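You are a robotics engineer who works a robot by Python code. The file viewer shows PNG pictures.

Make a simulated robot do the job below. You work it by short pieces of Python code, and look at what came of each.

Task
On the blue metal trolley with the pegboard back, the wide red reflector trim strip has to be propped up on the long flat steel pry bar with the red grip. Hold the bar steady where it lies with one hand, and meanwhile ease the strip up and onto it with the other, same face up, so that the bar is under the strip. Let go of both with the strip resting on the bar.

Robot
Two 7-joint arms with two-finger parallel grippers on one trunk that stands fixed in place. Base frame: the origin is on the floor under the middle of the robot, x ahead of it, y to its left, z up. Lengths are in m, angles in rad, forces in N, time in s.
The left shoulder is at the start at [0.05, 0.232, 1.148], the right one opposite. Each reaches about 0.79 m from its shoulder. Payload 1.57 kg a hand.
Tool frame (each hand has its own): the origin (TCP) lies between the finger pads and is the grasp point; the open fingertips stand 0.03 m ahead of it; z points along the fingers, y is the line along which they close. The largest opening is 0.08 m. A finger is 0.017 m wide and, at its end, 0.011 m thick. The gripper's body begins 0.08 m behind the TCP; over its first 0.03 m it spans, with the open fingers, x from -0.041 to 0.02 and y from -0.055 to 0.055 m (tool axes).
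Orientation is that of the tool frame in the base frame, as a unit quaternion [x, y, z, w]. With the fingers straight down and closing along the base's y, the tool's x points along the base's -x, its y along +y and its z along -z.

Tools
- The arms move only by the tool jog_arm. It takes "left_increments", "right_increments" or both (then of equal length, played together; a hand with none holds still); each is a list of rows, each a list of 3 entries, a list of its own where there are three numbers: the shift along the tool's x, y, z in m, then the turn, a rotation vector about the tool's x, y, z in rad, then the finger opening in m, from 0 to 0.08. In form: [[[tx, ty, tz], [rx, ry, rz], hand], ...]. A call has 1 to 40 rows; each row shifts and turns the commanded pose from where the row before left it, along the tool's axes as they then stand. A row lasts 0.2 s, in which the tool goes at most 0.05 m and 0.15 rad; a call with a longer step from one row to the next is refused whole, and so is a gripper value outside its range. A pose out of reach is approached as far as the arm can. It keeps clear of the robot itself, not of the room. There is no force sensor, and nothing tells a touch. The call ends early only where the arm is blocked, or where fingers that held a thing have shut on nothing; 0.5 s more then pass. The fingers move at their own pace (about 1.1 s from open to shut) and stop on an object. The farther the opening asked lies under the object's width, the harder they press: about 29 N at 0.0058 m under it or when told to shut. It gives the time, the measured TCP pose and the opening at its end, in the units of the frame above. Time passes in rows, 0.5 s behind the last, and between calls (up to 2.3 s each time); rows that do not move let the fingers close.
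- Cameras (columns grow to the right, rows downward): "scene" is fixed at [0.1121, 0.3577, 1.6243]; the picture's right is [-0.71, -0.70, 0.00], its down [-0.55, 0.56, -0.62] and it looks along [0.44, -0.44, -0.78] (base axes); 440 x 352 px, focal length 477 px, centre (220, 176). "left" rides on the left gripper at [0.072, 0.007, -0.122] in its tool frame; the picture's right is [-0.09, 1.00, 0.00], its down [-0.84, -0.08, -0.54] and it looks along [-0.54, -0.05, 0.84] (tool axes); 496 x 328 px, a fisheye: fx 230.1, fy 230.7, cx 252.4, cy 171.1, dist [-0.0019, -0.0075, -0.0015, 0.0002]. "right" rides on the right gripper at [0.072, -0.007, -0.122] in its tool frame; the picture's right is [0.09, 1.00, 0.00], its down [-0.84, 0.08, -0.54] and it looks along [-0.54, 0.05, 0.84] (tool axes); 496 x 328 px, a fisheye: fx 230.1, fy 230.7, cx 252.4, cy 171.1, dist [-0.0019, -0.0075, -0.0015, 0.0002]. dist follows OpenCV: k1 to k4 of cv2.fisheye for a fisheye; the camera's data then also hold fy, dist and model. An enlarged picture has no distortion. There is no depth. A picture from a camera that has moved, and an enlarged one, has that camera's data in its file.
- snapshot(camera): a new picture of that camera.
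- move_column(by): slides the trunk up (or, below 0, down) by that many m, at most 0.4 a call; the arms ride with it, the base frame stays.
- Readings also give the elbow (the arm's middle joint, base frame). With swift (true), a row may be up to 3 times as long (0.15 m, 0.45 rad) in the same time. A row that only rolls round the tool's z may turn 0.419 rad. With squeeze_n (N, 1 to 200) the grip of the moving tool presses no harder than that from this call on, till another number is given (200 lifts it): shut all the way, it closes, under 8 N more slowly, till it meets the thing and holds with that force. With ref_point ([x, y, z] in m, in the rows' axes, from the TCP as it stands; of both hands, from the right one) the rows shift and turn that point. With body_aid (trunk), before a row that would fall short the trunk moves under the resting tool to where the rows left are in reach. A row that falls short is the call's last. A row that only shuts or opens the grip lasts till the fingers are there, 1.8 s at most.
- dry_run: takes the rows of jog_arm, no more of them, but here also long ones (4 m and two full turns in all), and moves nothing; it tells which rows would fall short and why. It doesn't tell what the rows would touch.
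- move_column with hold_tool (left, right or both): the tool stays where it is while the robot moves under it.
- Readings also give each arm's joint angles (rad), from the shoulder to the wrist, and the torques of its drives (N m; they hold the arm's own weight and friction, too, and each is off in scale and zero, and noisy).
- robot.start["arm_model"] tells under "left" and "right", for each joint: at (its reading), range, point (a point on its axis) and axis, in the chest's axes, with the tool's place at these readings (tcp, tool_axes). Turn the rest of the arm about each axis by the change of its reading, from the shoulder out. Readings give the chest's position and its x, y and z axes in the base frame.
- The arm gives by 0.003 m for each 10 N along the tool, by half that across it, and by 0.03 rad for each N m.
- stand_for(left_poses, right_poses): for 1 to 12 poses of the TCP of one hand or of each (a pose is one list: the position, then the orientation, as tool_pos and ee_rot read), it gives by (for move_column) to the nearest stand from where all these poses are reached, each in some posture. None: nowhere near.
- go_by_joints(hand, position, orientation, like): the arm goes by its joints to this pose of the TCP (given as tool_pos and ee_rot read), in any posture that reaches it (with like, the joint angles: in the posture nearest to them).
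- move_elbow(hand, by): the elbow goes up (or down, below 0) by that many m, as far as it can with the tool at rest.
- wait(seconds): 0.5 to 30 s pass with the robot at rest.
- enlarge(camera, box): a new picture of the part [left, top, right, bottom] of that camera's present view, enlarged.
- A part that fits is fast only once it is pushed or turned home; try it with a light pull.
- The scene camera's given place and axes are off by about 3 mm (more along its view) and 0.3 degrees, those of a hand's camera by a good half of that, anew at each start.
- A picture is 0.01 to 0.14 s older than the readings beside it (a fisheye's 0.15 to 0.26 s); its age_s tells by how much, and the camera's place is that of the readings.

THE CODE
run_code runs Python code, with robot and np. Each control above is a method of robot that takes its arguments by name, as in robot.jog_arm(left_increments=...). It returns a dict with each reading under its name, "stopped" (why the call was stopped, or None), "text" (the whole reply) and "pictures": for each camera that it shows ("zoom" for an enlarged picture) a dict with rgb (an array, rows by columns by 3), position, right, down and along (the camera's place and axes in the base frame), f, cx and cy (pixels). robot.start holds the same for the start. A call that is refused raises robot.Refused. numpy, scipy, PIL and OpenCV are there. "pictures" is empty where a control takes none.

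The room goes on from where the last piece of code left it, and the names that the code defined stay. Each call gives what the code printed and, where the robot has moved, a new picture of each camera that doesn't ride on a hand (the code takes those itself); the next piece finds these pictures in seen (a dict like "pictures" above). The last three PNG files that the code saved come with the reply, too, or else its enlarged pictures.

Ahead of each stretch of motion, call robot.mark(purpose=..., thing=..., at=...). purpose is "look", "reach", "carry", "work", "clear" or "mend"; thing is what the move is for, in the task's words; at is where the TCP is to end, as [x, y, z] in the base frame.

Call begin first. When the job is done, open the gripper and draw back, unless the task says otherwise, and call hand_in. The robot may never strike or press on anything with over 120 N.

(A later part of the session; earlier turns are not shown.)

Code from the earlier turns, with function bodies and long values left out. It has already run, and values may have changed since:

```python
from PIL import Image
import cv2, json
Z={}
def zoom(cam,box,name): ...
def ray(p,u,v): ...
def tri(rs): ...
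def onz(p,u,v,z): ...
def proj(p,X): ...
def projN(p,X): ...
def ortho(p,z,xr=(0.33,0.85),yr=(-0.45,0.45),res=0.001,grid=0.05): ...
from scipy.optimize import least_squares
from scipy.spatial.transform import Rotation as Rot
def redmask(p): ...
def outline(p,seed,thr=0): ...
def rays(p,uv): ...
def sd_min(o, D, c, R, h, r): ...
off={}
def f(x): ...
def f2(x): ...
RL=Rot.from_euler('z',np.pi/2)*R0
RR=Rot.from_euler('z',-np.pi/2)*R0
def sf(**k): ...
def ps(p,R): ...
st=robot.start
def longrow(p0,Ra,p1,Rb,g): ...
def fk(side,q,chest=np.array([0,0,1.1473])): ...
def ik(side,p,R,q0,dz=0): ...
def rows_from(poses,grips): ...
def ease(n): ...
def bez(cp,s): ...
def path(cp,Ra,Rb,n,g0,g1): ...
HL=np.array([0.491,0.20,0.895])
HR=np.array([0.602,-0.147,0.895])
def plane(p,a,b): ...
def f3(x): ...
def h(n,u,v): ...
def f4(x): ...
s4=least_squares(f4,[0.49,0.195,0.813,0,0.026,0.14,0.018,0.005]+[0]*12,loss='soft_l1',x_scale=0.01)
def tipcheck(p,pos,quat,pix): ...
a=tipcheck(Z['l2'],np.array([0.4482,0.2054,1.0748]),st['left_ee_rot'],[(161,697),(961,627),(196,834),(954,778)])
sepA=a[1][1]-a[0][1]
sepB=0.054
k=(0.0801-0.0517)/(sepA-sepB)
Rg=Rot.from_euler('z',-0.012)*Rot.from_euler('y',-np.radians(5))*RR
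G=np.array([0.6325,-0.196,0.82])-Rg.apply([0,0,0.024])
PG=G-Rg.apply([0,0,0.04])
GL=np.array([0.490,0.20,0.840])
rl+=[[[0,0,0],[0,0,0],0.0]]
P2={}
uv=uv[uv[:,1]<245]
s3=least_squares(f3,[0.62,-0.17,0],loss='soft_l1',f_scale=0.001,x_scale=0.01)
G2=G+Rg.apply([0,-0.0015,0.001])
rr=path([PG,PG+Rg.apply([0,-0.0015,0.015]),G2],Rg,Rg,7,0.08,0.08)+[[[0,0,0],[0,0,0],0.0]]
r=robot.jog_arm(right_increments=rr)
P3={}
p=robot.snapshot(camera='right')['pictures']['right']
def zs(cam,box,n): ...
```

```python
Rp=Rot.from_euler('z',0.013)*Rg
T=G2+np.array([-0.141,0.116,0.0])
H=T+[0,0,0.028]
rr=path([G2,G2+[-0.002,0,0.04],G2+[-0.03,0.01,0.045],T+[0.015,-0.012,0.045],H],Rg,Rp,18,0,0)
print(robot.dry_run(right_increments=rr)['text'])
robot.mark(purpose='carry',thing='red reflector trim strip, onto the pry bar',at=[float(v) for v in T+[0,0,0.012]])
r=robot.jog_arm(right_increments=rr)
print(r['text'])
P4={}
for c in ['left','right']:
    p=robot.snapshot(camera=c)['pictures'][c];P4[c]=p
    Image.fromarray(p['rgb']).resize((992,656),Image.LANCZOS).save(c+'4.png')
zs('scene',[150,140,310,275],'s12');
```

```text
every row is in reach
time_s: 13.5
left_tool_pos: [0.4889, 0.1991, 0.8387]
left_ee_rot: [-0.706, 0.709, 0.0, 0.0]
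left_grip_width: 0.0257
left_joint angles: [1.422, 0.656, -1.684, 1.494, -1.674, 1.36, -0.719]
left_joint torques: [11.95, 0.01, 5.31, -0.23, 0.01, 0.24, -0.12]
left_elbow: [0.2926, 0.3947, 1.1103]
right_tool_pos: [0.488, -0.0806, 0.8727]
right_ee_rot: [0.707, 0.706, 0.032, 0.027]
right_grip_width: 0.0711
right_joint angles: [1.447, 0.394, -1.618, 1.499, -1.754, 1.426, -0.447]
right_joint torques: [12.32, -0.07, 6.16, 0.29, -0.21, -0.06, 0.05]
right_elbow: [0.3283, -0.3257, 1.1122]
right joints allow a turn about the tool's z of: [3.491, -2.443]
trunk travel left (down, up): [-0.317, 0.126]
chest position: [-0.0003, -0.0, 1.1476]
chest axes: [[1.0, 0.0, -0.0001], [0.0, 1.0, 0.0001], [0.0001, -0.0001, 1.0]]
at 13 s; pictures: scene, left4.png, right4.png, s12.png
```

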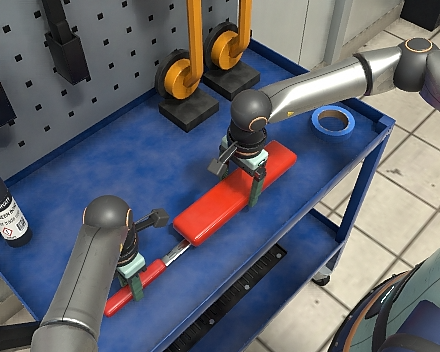

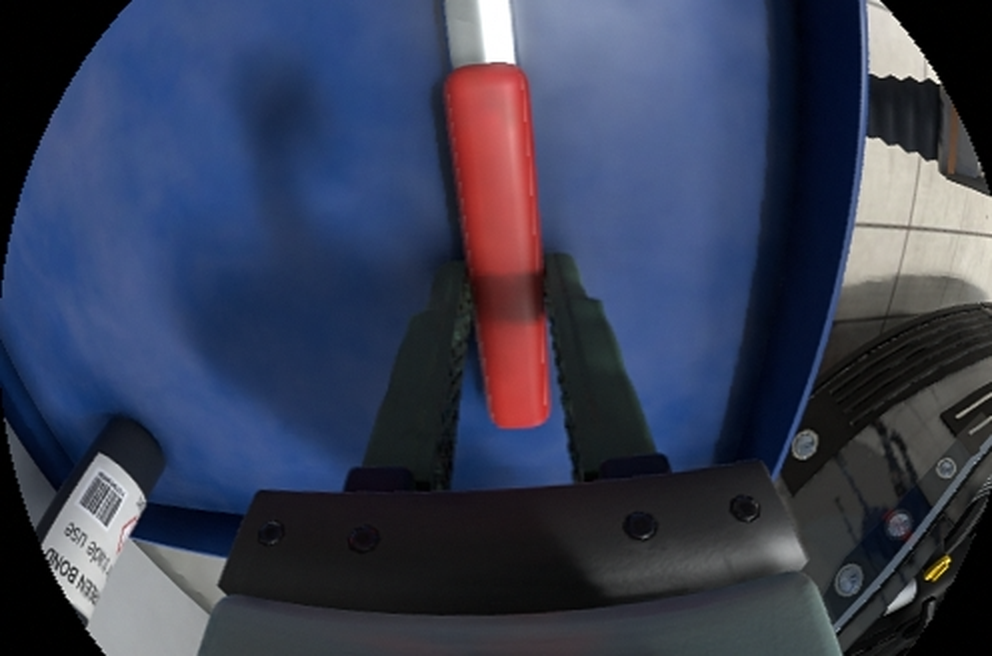

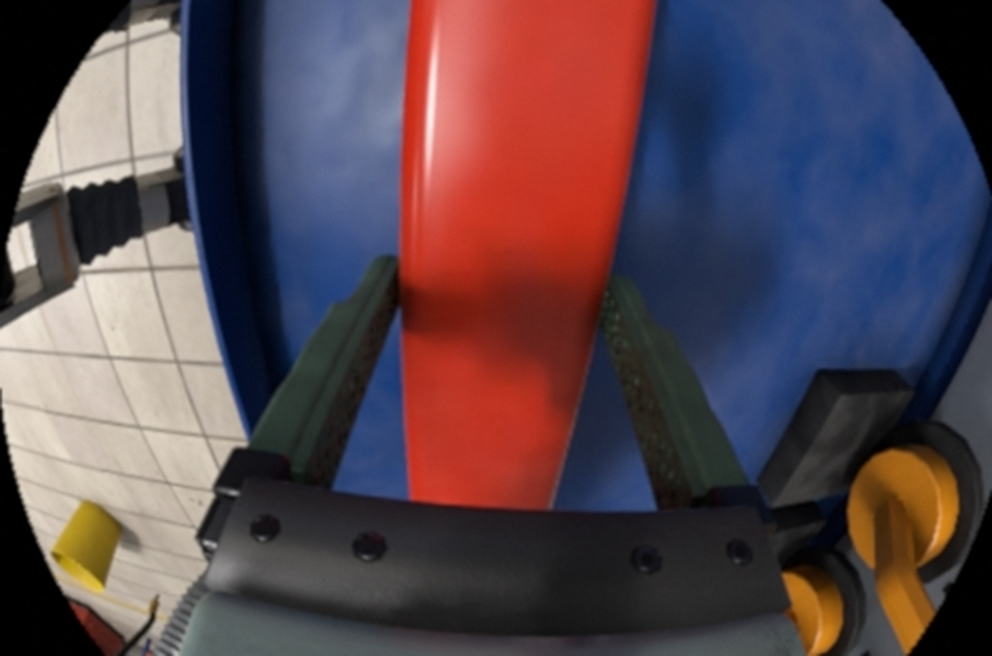

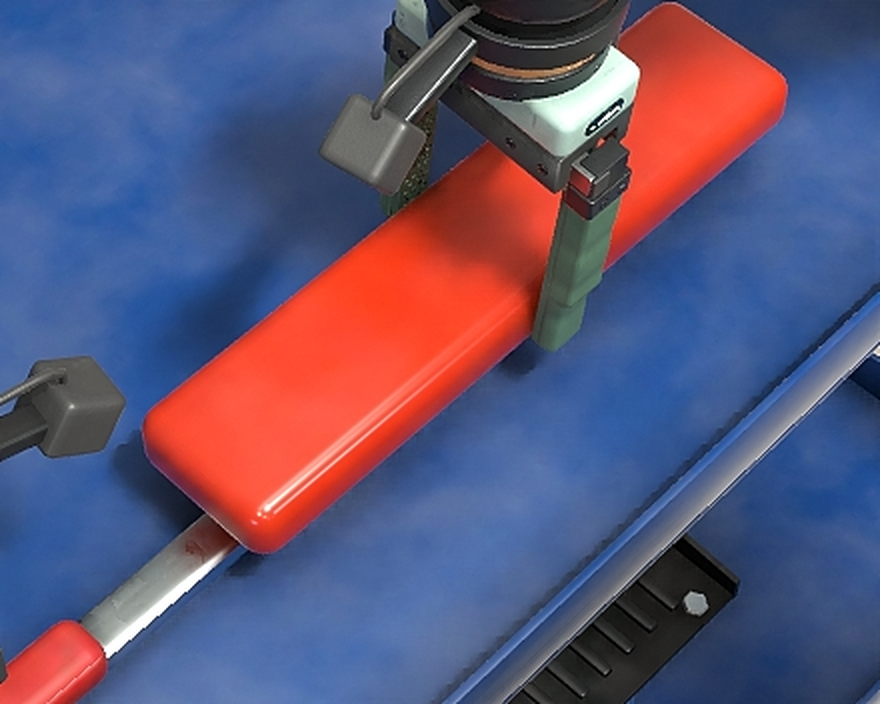

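```python
def fitstrip(p,seed,keep,z,x0,free=False):
    uv=outline(p,seed)[::2]+0.5;uv=uv[keep(uv)];o,D=rays(p,uv);o=o+off['s']
    def f(x):
        R=Rot.from_euler('zyx',[x[2],x[3] if free else 0,0]).as_matrix()
        return sd_min(o,D,np.array([x[0],x[1],z]),R,np.array([0.0678,0.2975,0.03])/2,0.0089)
    s=least_squares(f,x0+([0] if free else []),loss='soft_l1',f_scale=0.0005,x_scale=0.01);return s.x,np.std(s.fun),np.mean(s.fun)
keep=lambda uv:(uv[:,0]<185)|(uv[:,0]>325)|((uv[:,1]>170)&(uv[:,0]<260))
print(fitstrip(Z['s12'],(150,190),keep,0.849,[0.49,-0.08,0]),fitstrip(Z['s12'],(150,190),keep,0.849,[0.49,-0.08,0],True))
print('before lift',fitstrip(Z['s11'],(130,210),lambda uv:(uv[:,0]<170)|(uv[:,0]>310)|((uv[:,1]>205)&(uv[:,0]<240)),0.82,[0.63,-0.2,0]))
for u in [(666,532),(718,568),(767,451),(820,487)]: print(onz(Z['s11'],u[0]/2,u[1]/2,0.8186 if u[1]>500 else 0.813)+off['s'])
for u in [(125,245),(171,239)]: print(onz(P3['right'],u[0]/2,u[1]/2,0.8176))
for u in [(82,622),(110,655),(204,514),(239,543)]: print(onz(Z['s12'],u[0]/2,u[1]/2,0.8186)+off['s'])
```

```text
(array([ 0.4914, -0.0798, -0.0035]), np.float64(0.003015243810257033), np.float64(0.001066739392486575)) (array([ 0.4915, -0.0797, -0.0013, -0.0897]), np.float64(0.0029839949528822126), np.float64(0.0007303040853730323))
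before lift (array([ 0.632 , -0.1961, -0.0087]), np.float64(0.0002925147748236508), np.float64(0.00011139241782974118))
[ 0.5026 -0.175   0.8176]
[ 0.4777 -0.1757  0.8176]
[ 0.5043 -0.2358  0.812 ]
[ 0.4785 -0.2362  0.812 ]
[ 0.4781 -0.176   0.8176]
[ 0.5035 -0.1752  0.8176]
[0.4968 0.1233 0.8176]
[0.4795 0.1249 0.8176]
[0.4987 0.0613 0.8176]
[0.4803 0.0606 0.8176]
at 13 s; pictures: none, as the robot has not moved
```

```python
S=T+[-0.001,0,0.011]
rr=path([H,S+[0,0,0.006],S],Rp,Rp,7,0,0)
robot.mark(purpose='carry',thing='red reflector trim strip, onto the pry bar',at=[float(v) for v in S])
r=robot.jog_arm(right_increments=rr)
print(r['text'])
p=robot.snapshot(camera='right')['pictures']['right']
Image.fromarray(p['rgb']).resize((992,656),Image.LANCZOS).save('right5.png')
zs('scene',[150,140,310,275],'s13');zs('scene',[150,205,225,275],'s14');
```

```text
time_s: 15.1
left_tool_pos: [0.4889, 0.1991, 0.8387]
left_ee_rot: [-0.706, 0.709, 0.0, 0.0]
left_grip_width: 0.0257
left_joint angles: [1.422, 0.656, -1.684, 1.494, -1.674, 1.36, -0.719]
left_joint torques: [11.42, 0.83, 5.47, 0.2, -0.2, -0.1, 0.01]
left_elbow: [0.2926, 0.3947, 1.1103]
right_tool_pos: [0.4888, -0.0791, 0.8555]
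right_ee_rot: [0.707, 0.706, 0.031, 0.033]
right_grip_width: 0.0711
right_joint angles: [1.419, 0.382, -1.635, 1.482, -1.785, 1.398, -0.442]
right_joint torques: [12.9, 0.1, 6.01, 1.23, -0.29, -0.05, 0.0]
right_elbow: [0.3271, -0.3226, 1.1067]
right joints allow a turn about the tool's z of: [3.491, -2.443]
trunk travel left (down, up): [-0.317, 0.126]
chest position: [-0.0003, -0.0, 1.1476]
chest axes: [[1.0, 0.0, -0.0001], [0.0, 1.0, 0.0001], [0.0001, -0.0001, 1.0]]
at 15 s; pictures: scene, right5.png, s13.png, s14.png
```

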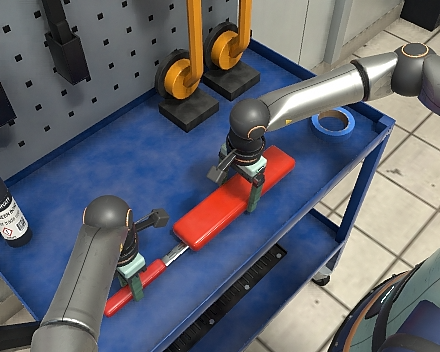

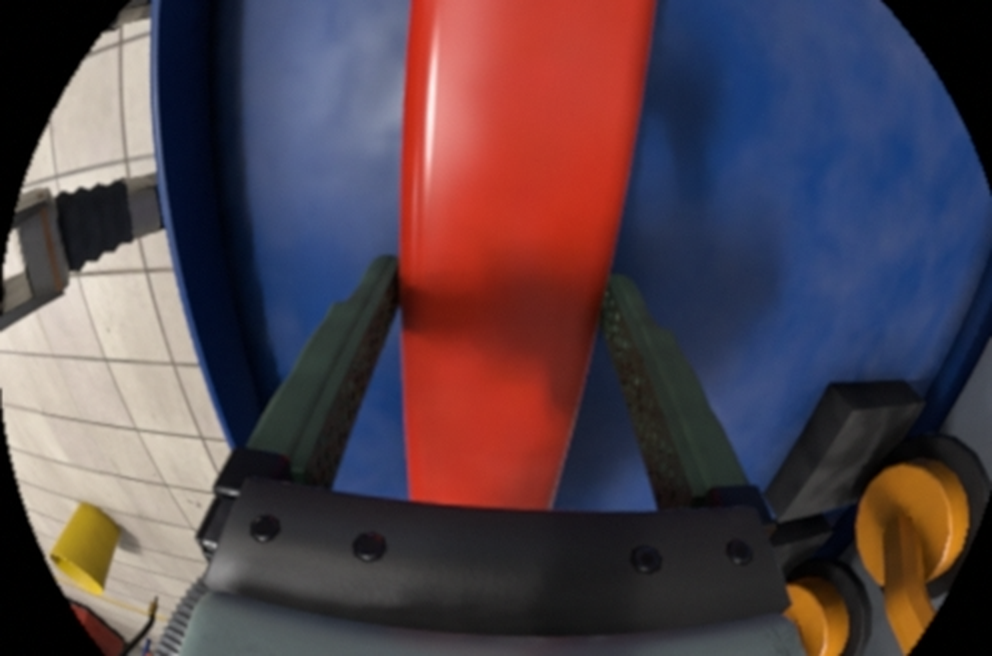

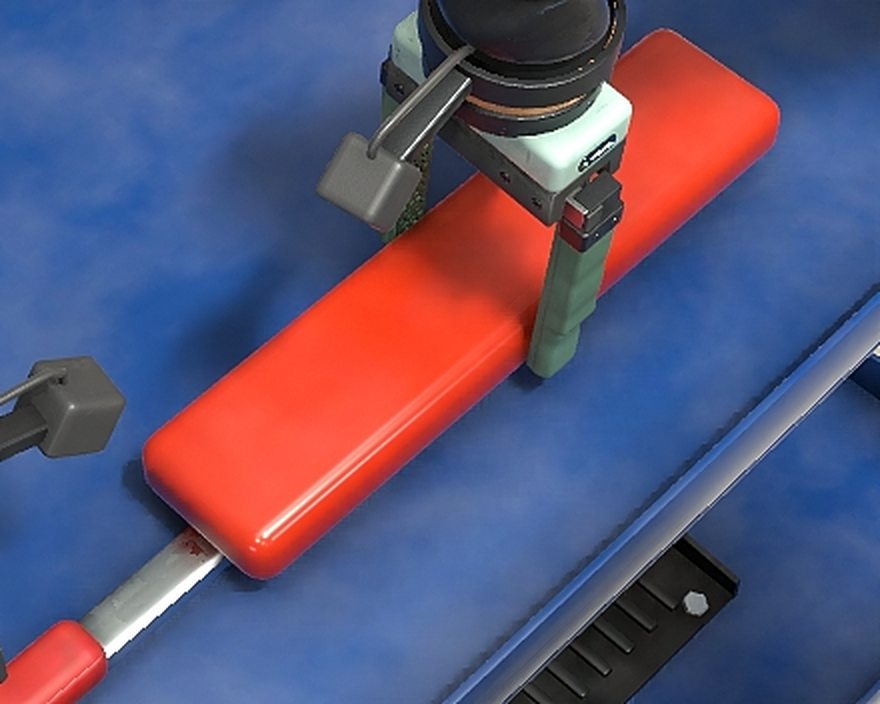

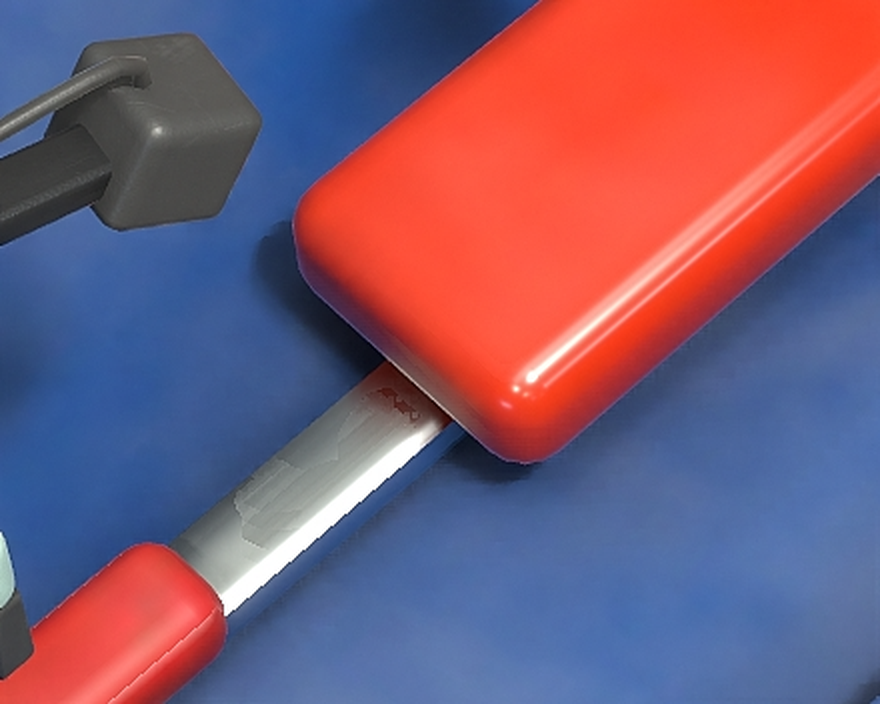

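```python
UR=S-Rp.apply([0,0,0.11])
robot.mark(purpose='clear',thing='red reflector trim strip',at=[float(v) for v in UR])
r=robot.jog_arm(right_increments=[[[0,0,0],[0,0,0],0.08]])
print(r['right_tool_pos'],r['right_grip_width'],r['left_grip_width'],r['stopped'])
p=robot.snapshot(camera='right')['pictures']['right']
Image.fromarray(p['rgb']).resize((992,656),Image.LANCZOS).save('right6.png')
zs('scene',[150,140,310,275],'s15');
```

```text
[0.4888, -0.079, 0.8555] 0.0799 0.0257 None
at 16 s; pictures: scene, right6.png, s15.png
```

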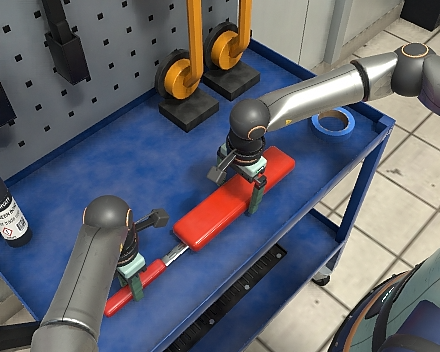

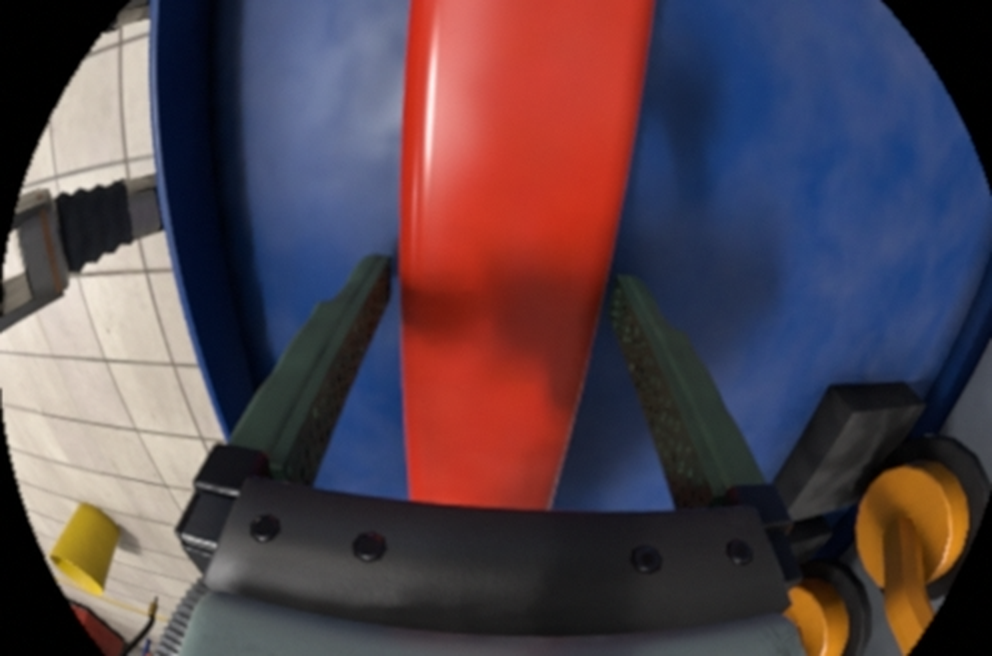

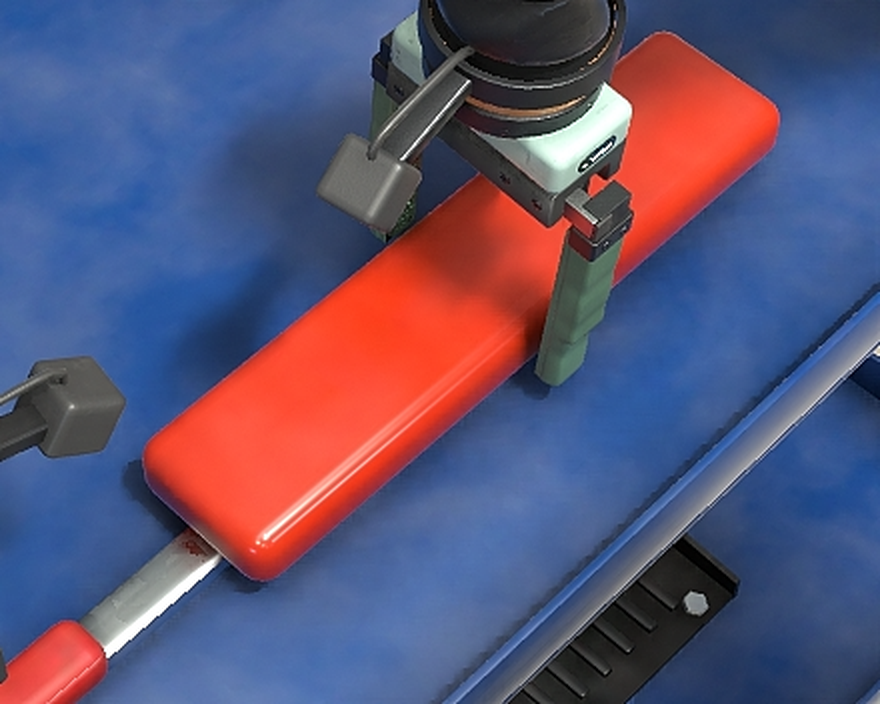

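```python
UR=S-Rp.apply([0,0,0.16])+[-0.01,-0.02,0]
UL=GL+[-0.02,0.01,0.16]
rr=path([S,S-Rp.apply([0,0,0.04]),S-Rp.apply([0,0,0.11]),UR],Rp,Rp,14,0.08,0.08)
rl=[[[0,0,0],[0,0,0],0.06]]*4+path([GL,GL+[0,0,0.04],GL+[0,0,0.11],UL],RL,RL,10,0.08,0.08)
robot.mark(purpose='clear',thing='red reflector trim strip and pry bar',at=[float(v) for v in UR])
r=robot.jog_arm(left_increments=rl,right_increments=rr)
print(r['text'])
P7={}
for c in ['left','right']:
    p=robot.snapshot(camera=c)['pictures'][c];P7[c]=p
    Image.fromarray(p['rgb']).resize((992,656),Image.LANCZOS).save(c+'7.png')
zs('scene',[95,135,310,325],'s16');
```

```text
time_s: 19.0
left_tool_pos: [0.4696, 0.2106, 0.9998]
left_ee_rot: [-0.706, 0.709, 0.001, -0.001]
left_grip_width: 0.08
left_joint angles: [1.688, 0.754, -1.534, 1.641, -1.477, 1.682, -0.679]
left_joint torques: [11.45, -1.3, 6.07, -1.03, 0.09, -0.03, -0.03]
left_elbow: [0.2765, 0.4179, 1.1758]
right_tool_pos: [0.4636, -0.0984, 1.015]
right_ee_rot: [0.707, 0.706, 0.032, 0.031]
right_grip_width: 0.0799
right_joint angles: [1.676, 0.482, -1.463, 1.648, -1.55, 1.684, -0.4]
right_joint torques: [11.69, 0.19, 5.89, -0.96, -0.2, 0.04, 0.02]
right_elbow: [0.3185, -0.3508, 1.1791]
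left joints allow a turn about the tool's z of: [2.269, -3.665]
right joints allow a turn about the tool's z of: [3.316, -2.443]
trunk travel left (down, up): [-0.317, 0.126]
chest position: [-0.0004, 0.0001, 1.1476]
chest axes: [[1.0, 0.0, 0.0], [0.0, 1.0, 0.0], [0.0, 0.0, 1.0]]
at 19 s; pictures: scene, left7.png, right7.png, s16.png
```

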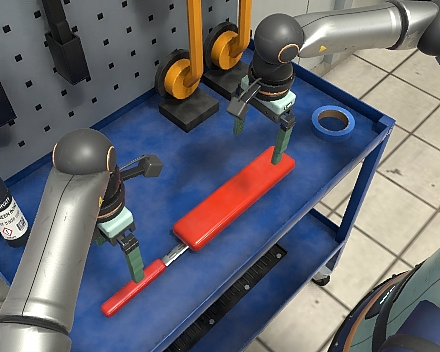

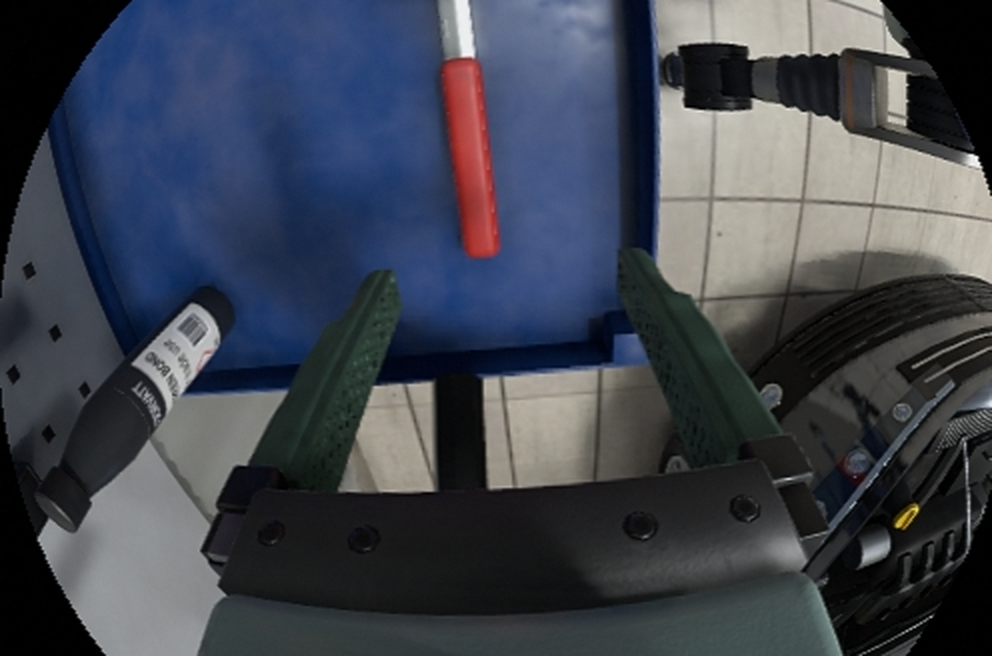

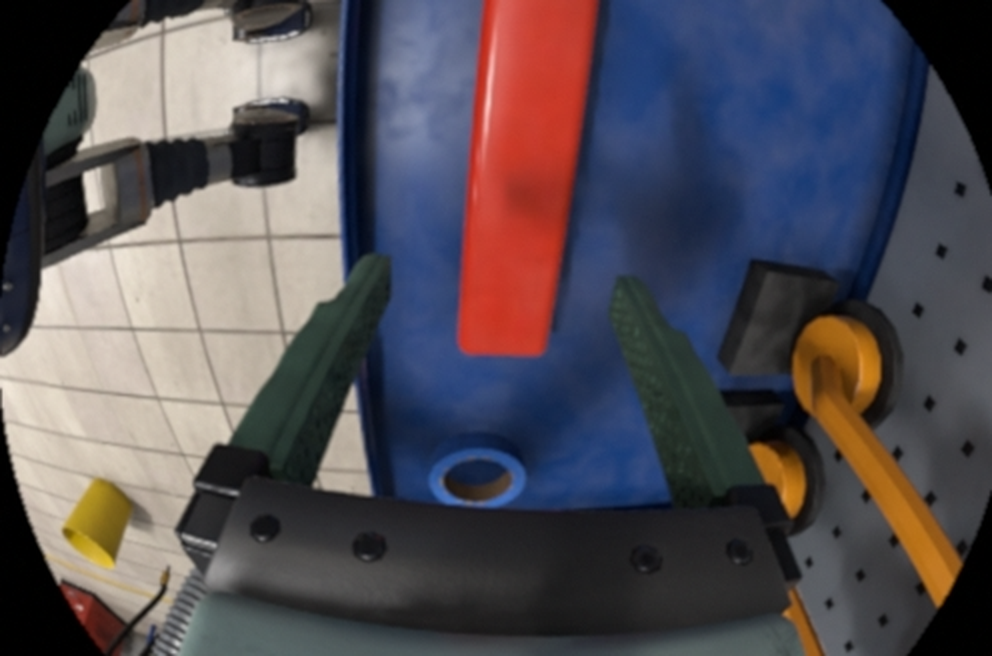

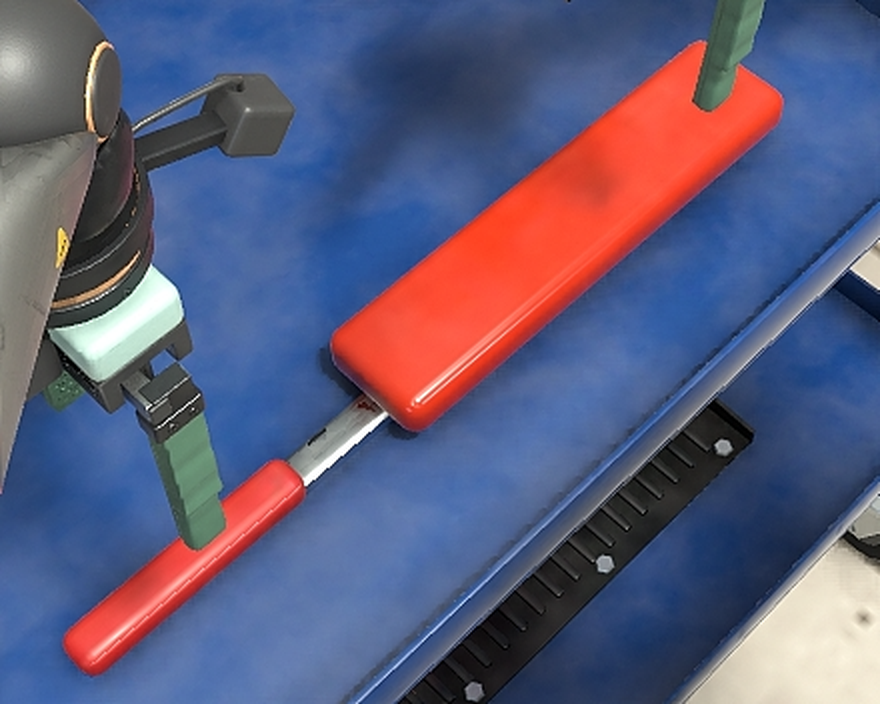

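```python
robot.wait(seconds=1.0)
zs('scene',[95,135,310,325],'s17')
kp=lambda uv:~((uv[:,0]>340)&(uv[:,0]<380)&(uv[:,1]<62))&~((uv[:,0]>175)&(uv[:,0]<197)&(uv[:,1]>190))
for n in ['s16','s17']: print(fitstrip(Z[n],(250,140),kp,0.832,[0.49,-0.08,0],True))
uv=outline(Z['s17'],(60,310))[::2]+0.5;uv=uv[(uv[:,0]<80)|(uv[:,0]>120)];o,D=rays(Z['s17'],uv)
def f5(x): return sd_min(o+off['s']+s4.x[8:11],D,np.array([x[0],x[1],s4.x[2]]),Rot.from_euler('z',x[2]).as_matrix(),s4.x[4:7]/2,s4.x[7])
print('grip now',least_squares(f5,[0.49,0.19,0],loss='soft_l1',f_scale=0.001,x_scale=0.01).x,'was',s4.x[[0,1,3]])
```

```text
(array([ 0.4915, -0.0799,  0.0002, -0.0442]), np.float64(0.000341777963330083), np.float64(4.424085085868286e-05))
(array([ 0.4914, -0.08  ,  0.0001, -0.0437]), np.float64(0.000355329542398372), np.float64(8.135961197370358e-05))
grip now [0.4898 0.1921 0.0049] was [0.4897 0.1921 0.0014]
at 20 s; pictures: scene, s17.png
```

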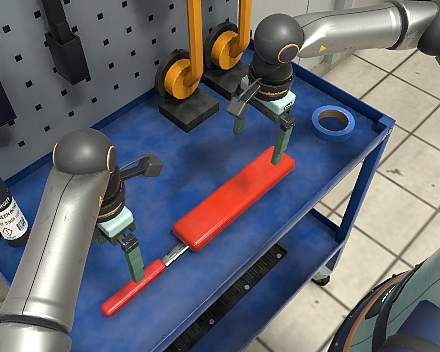

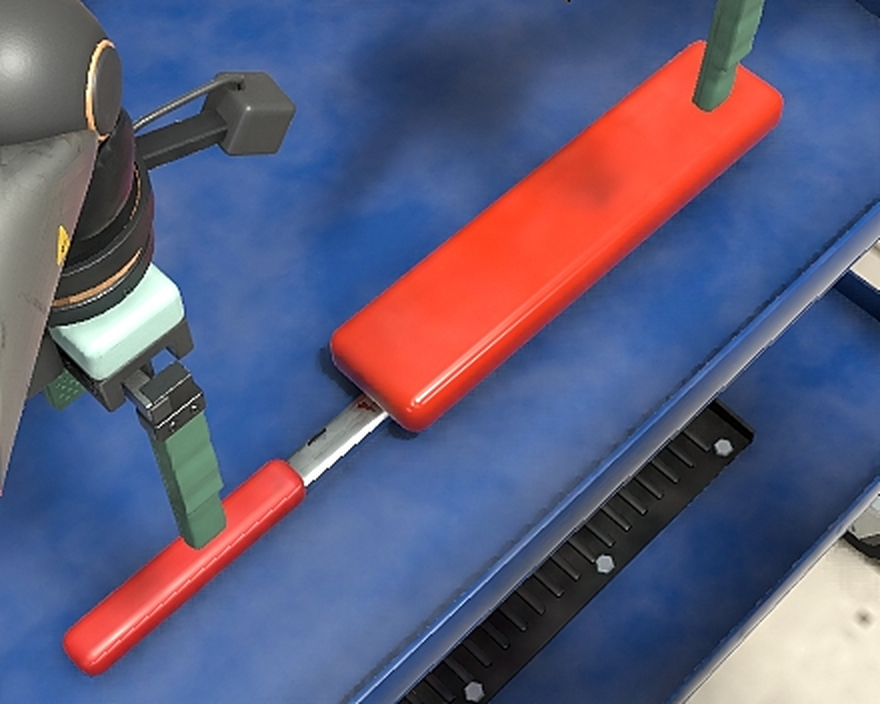

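Request:
hand_in()

```text
Handed in.
```

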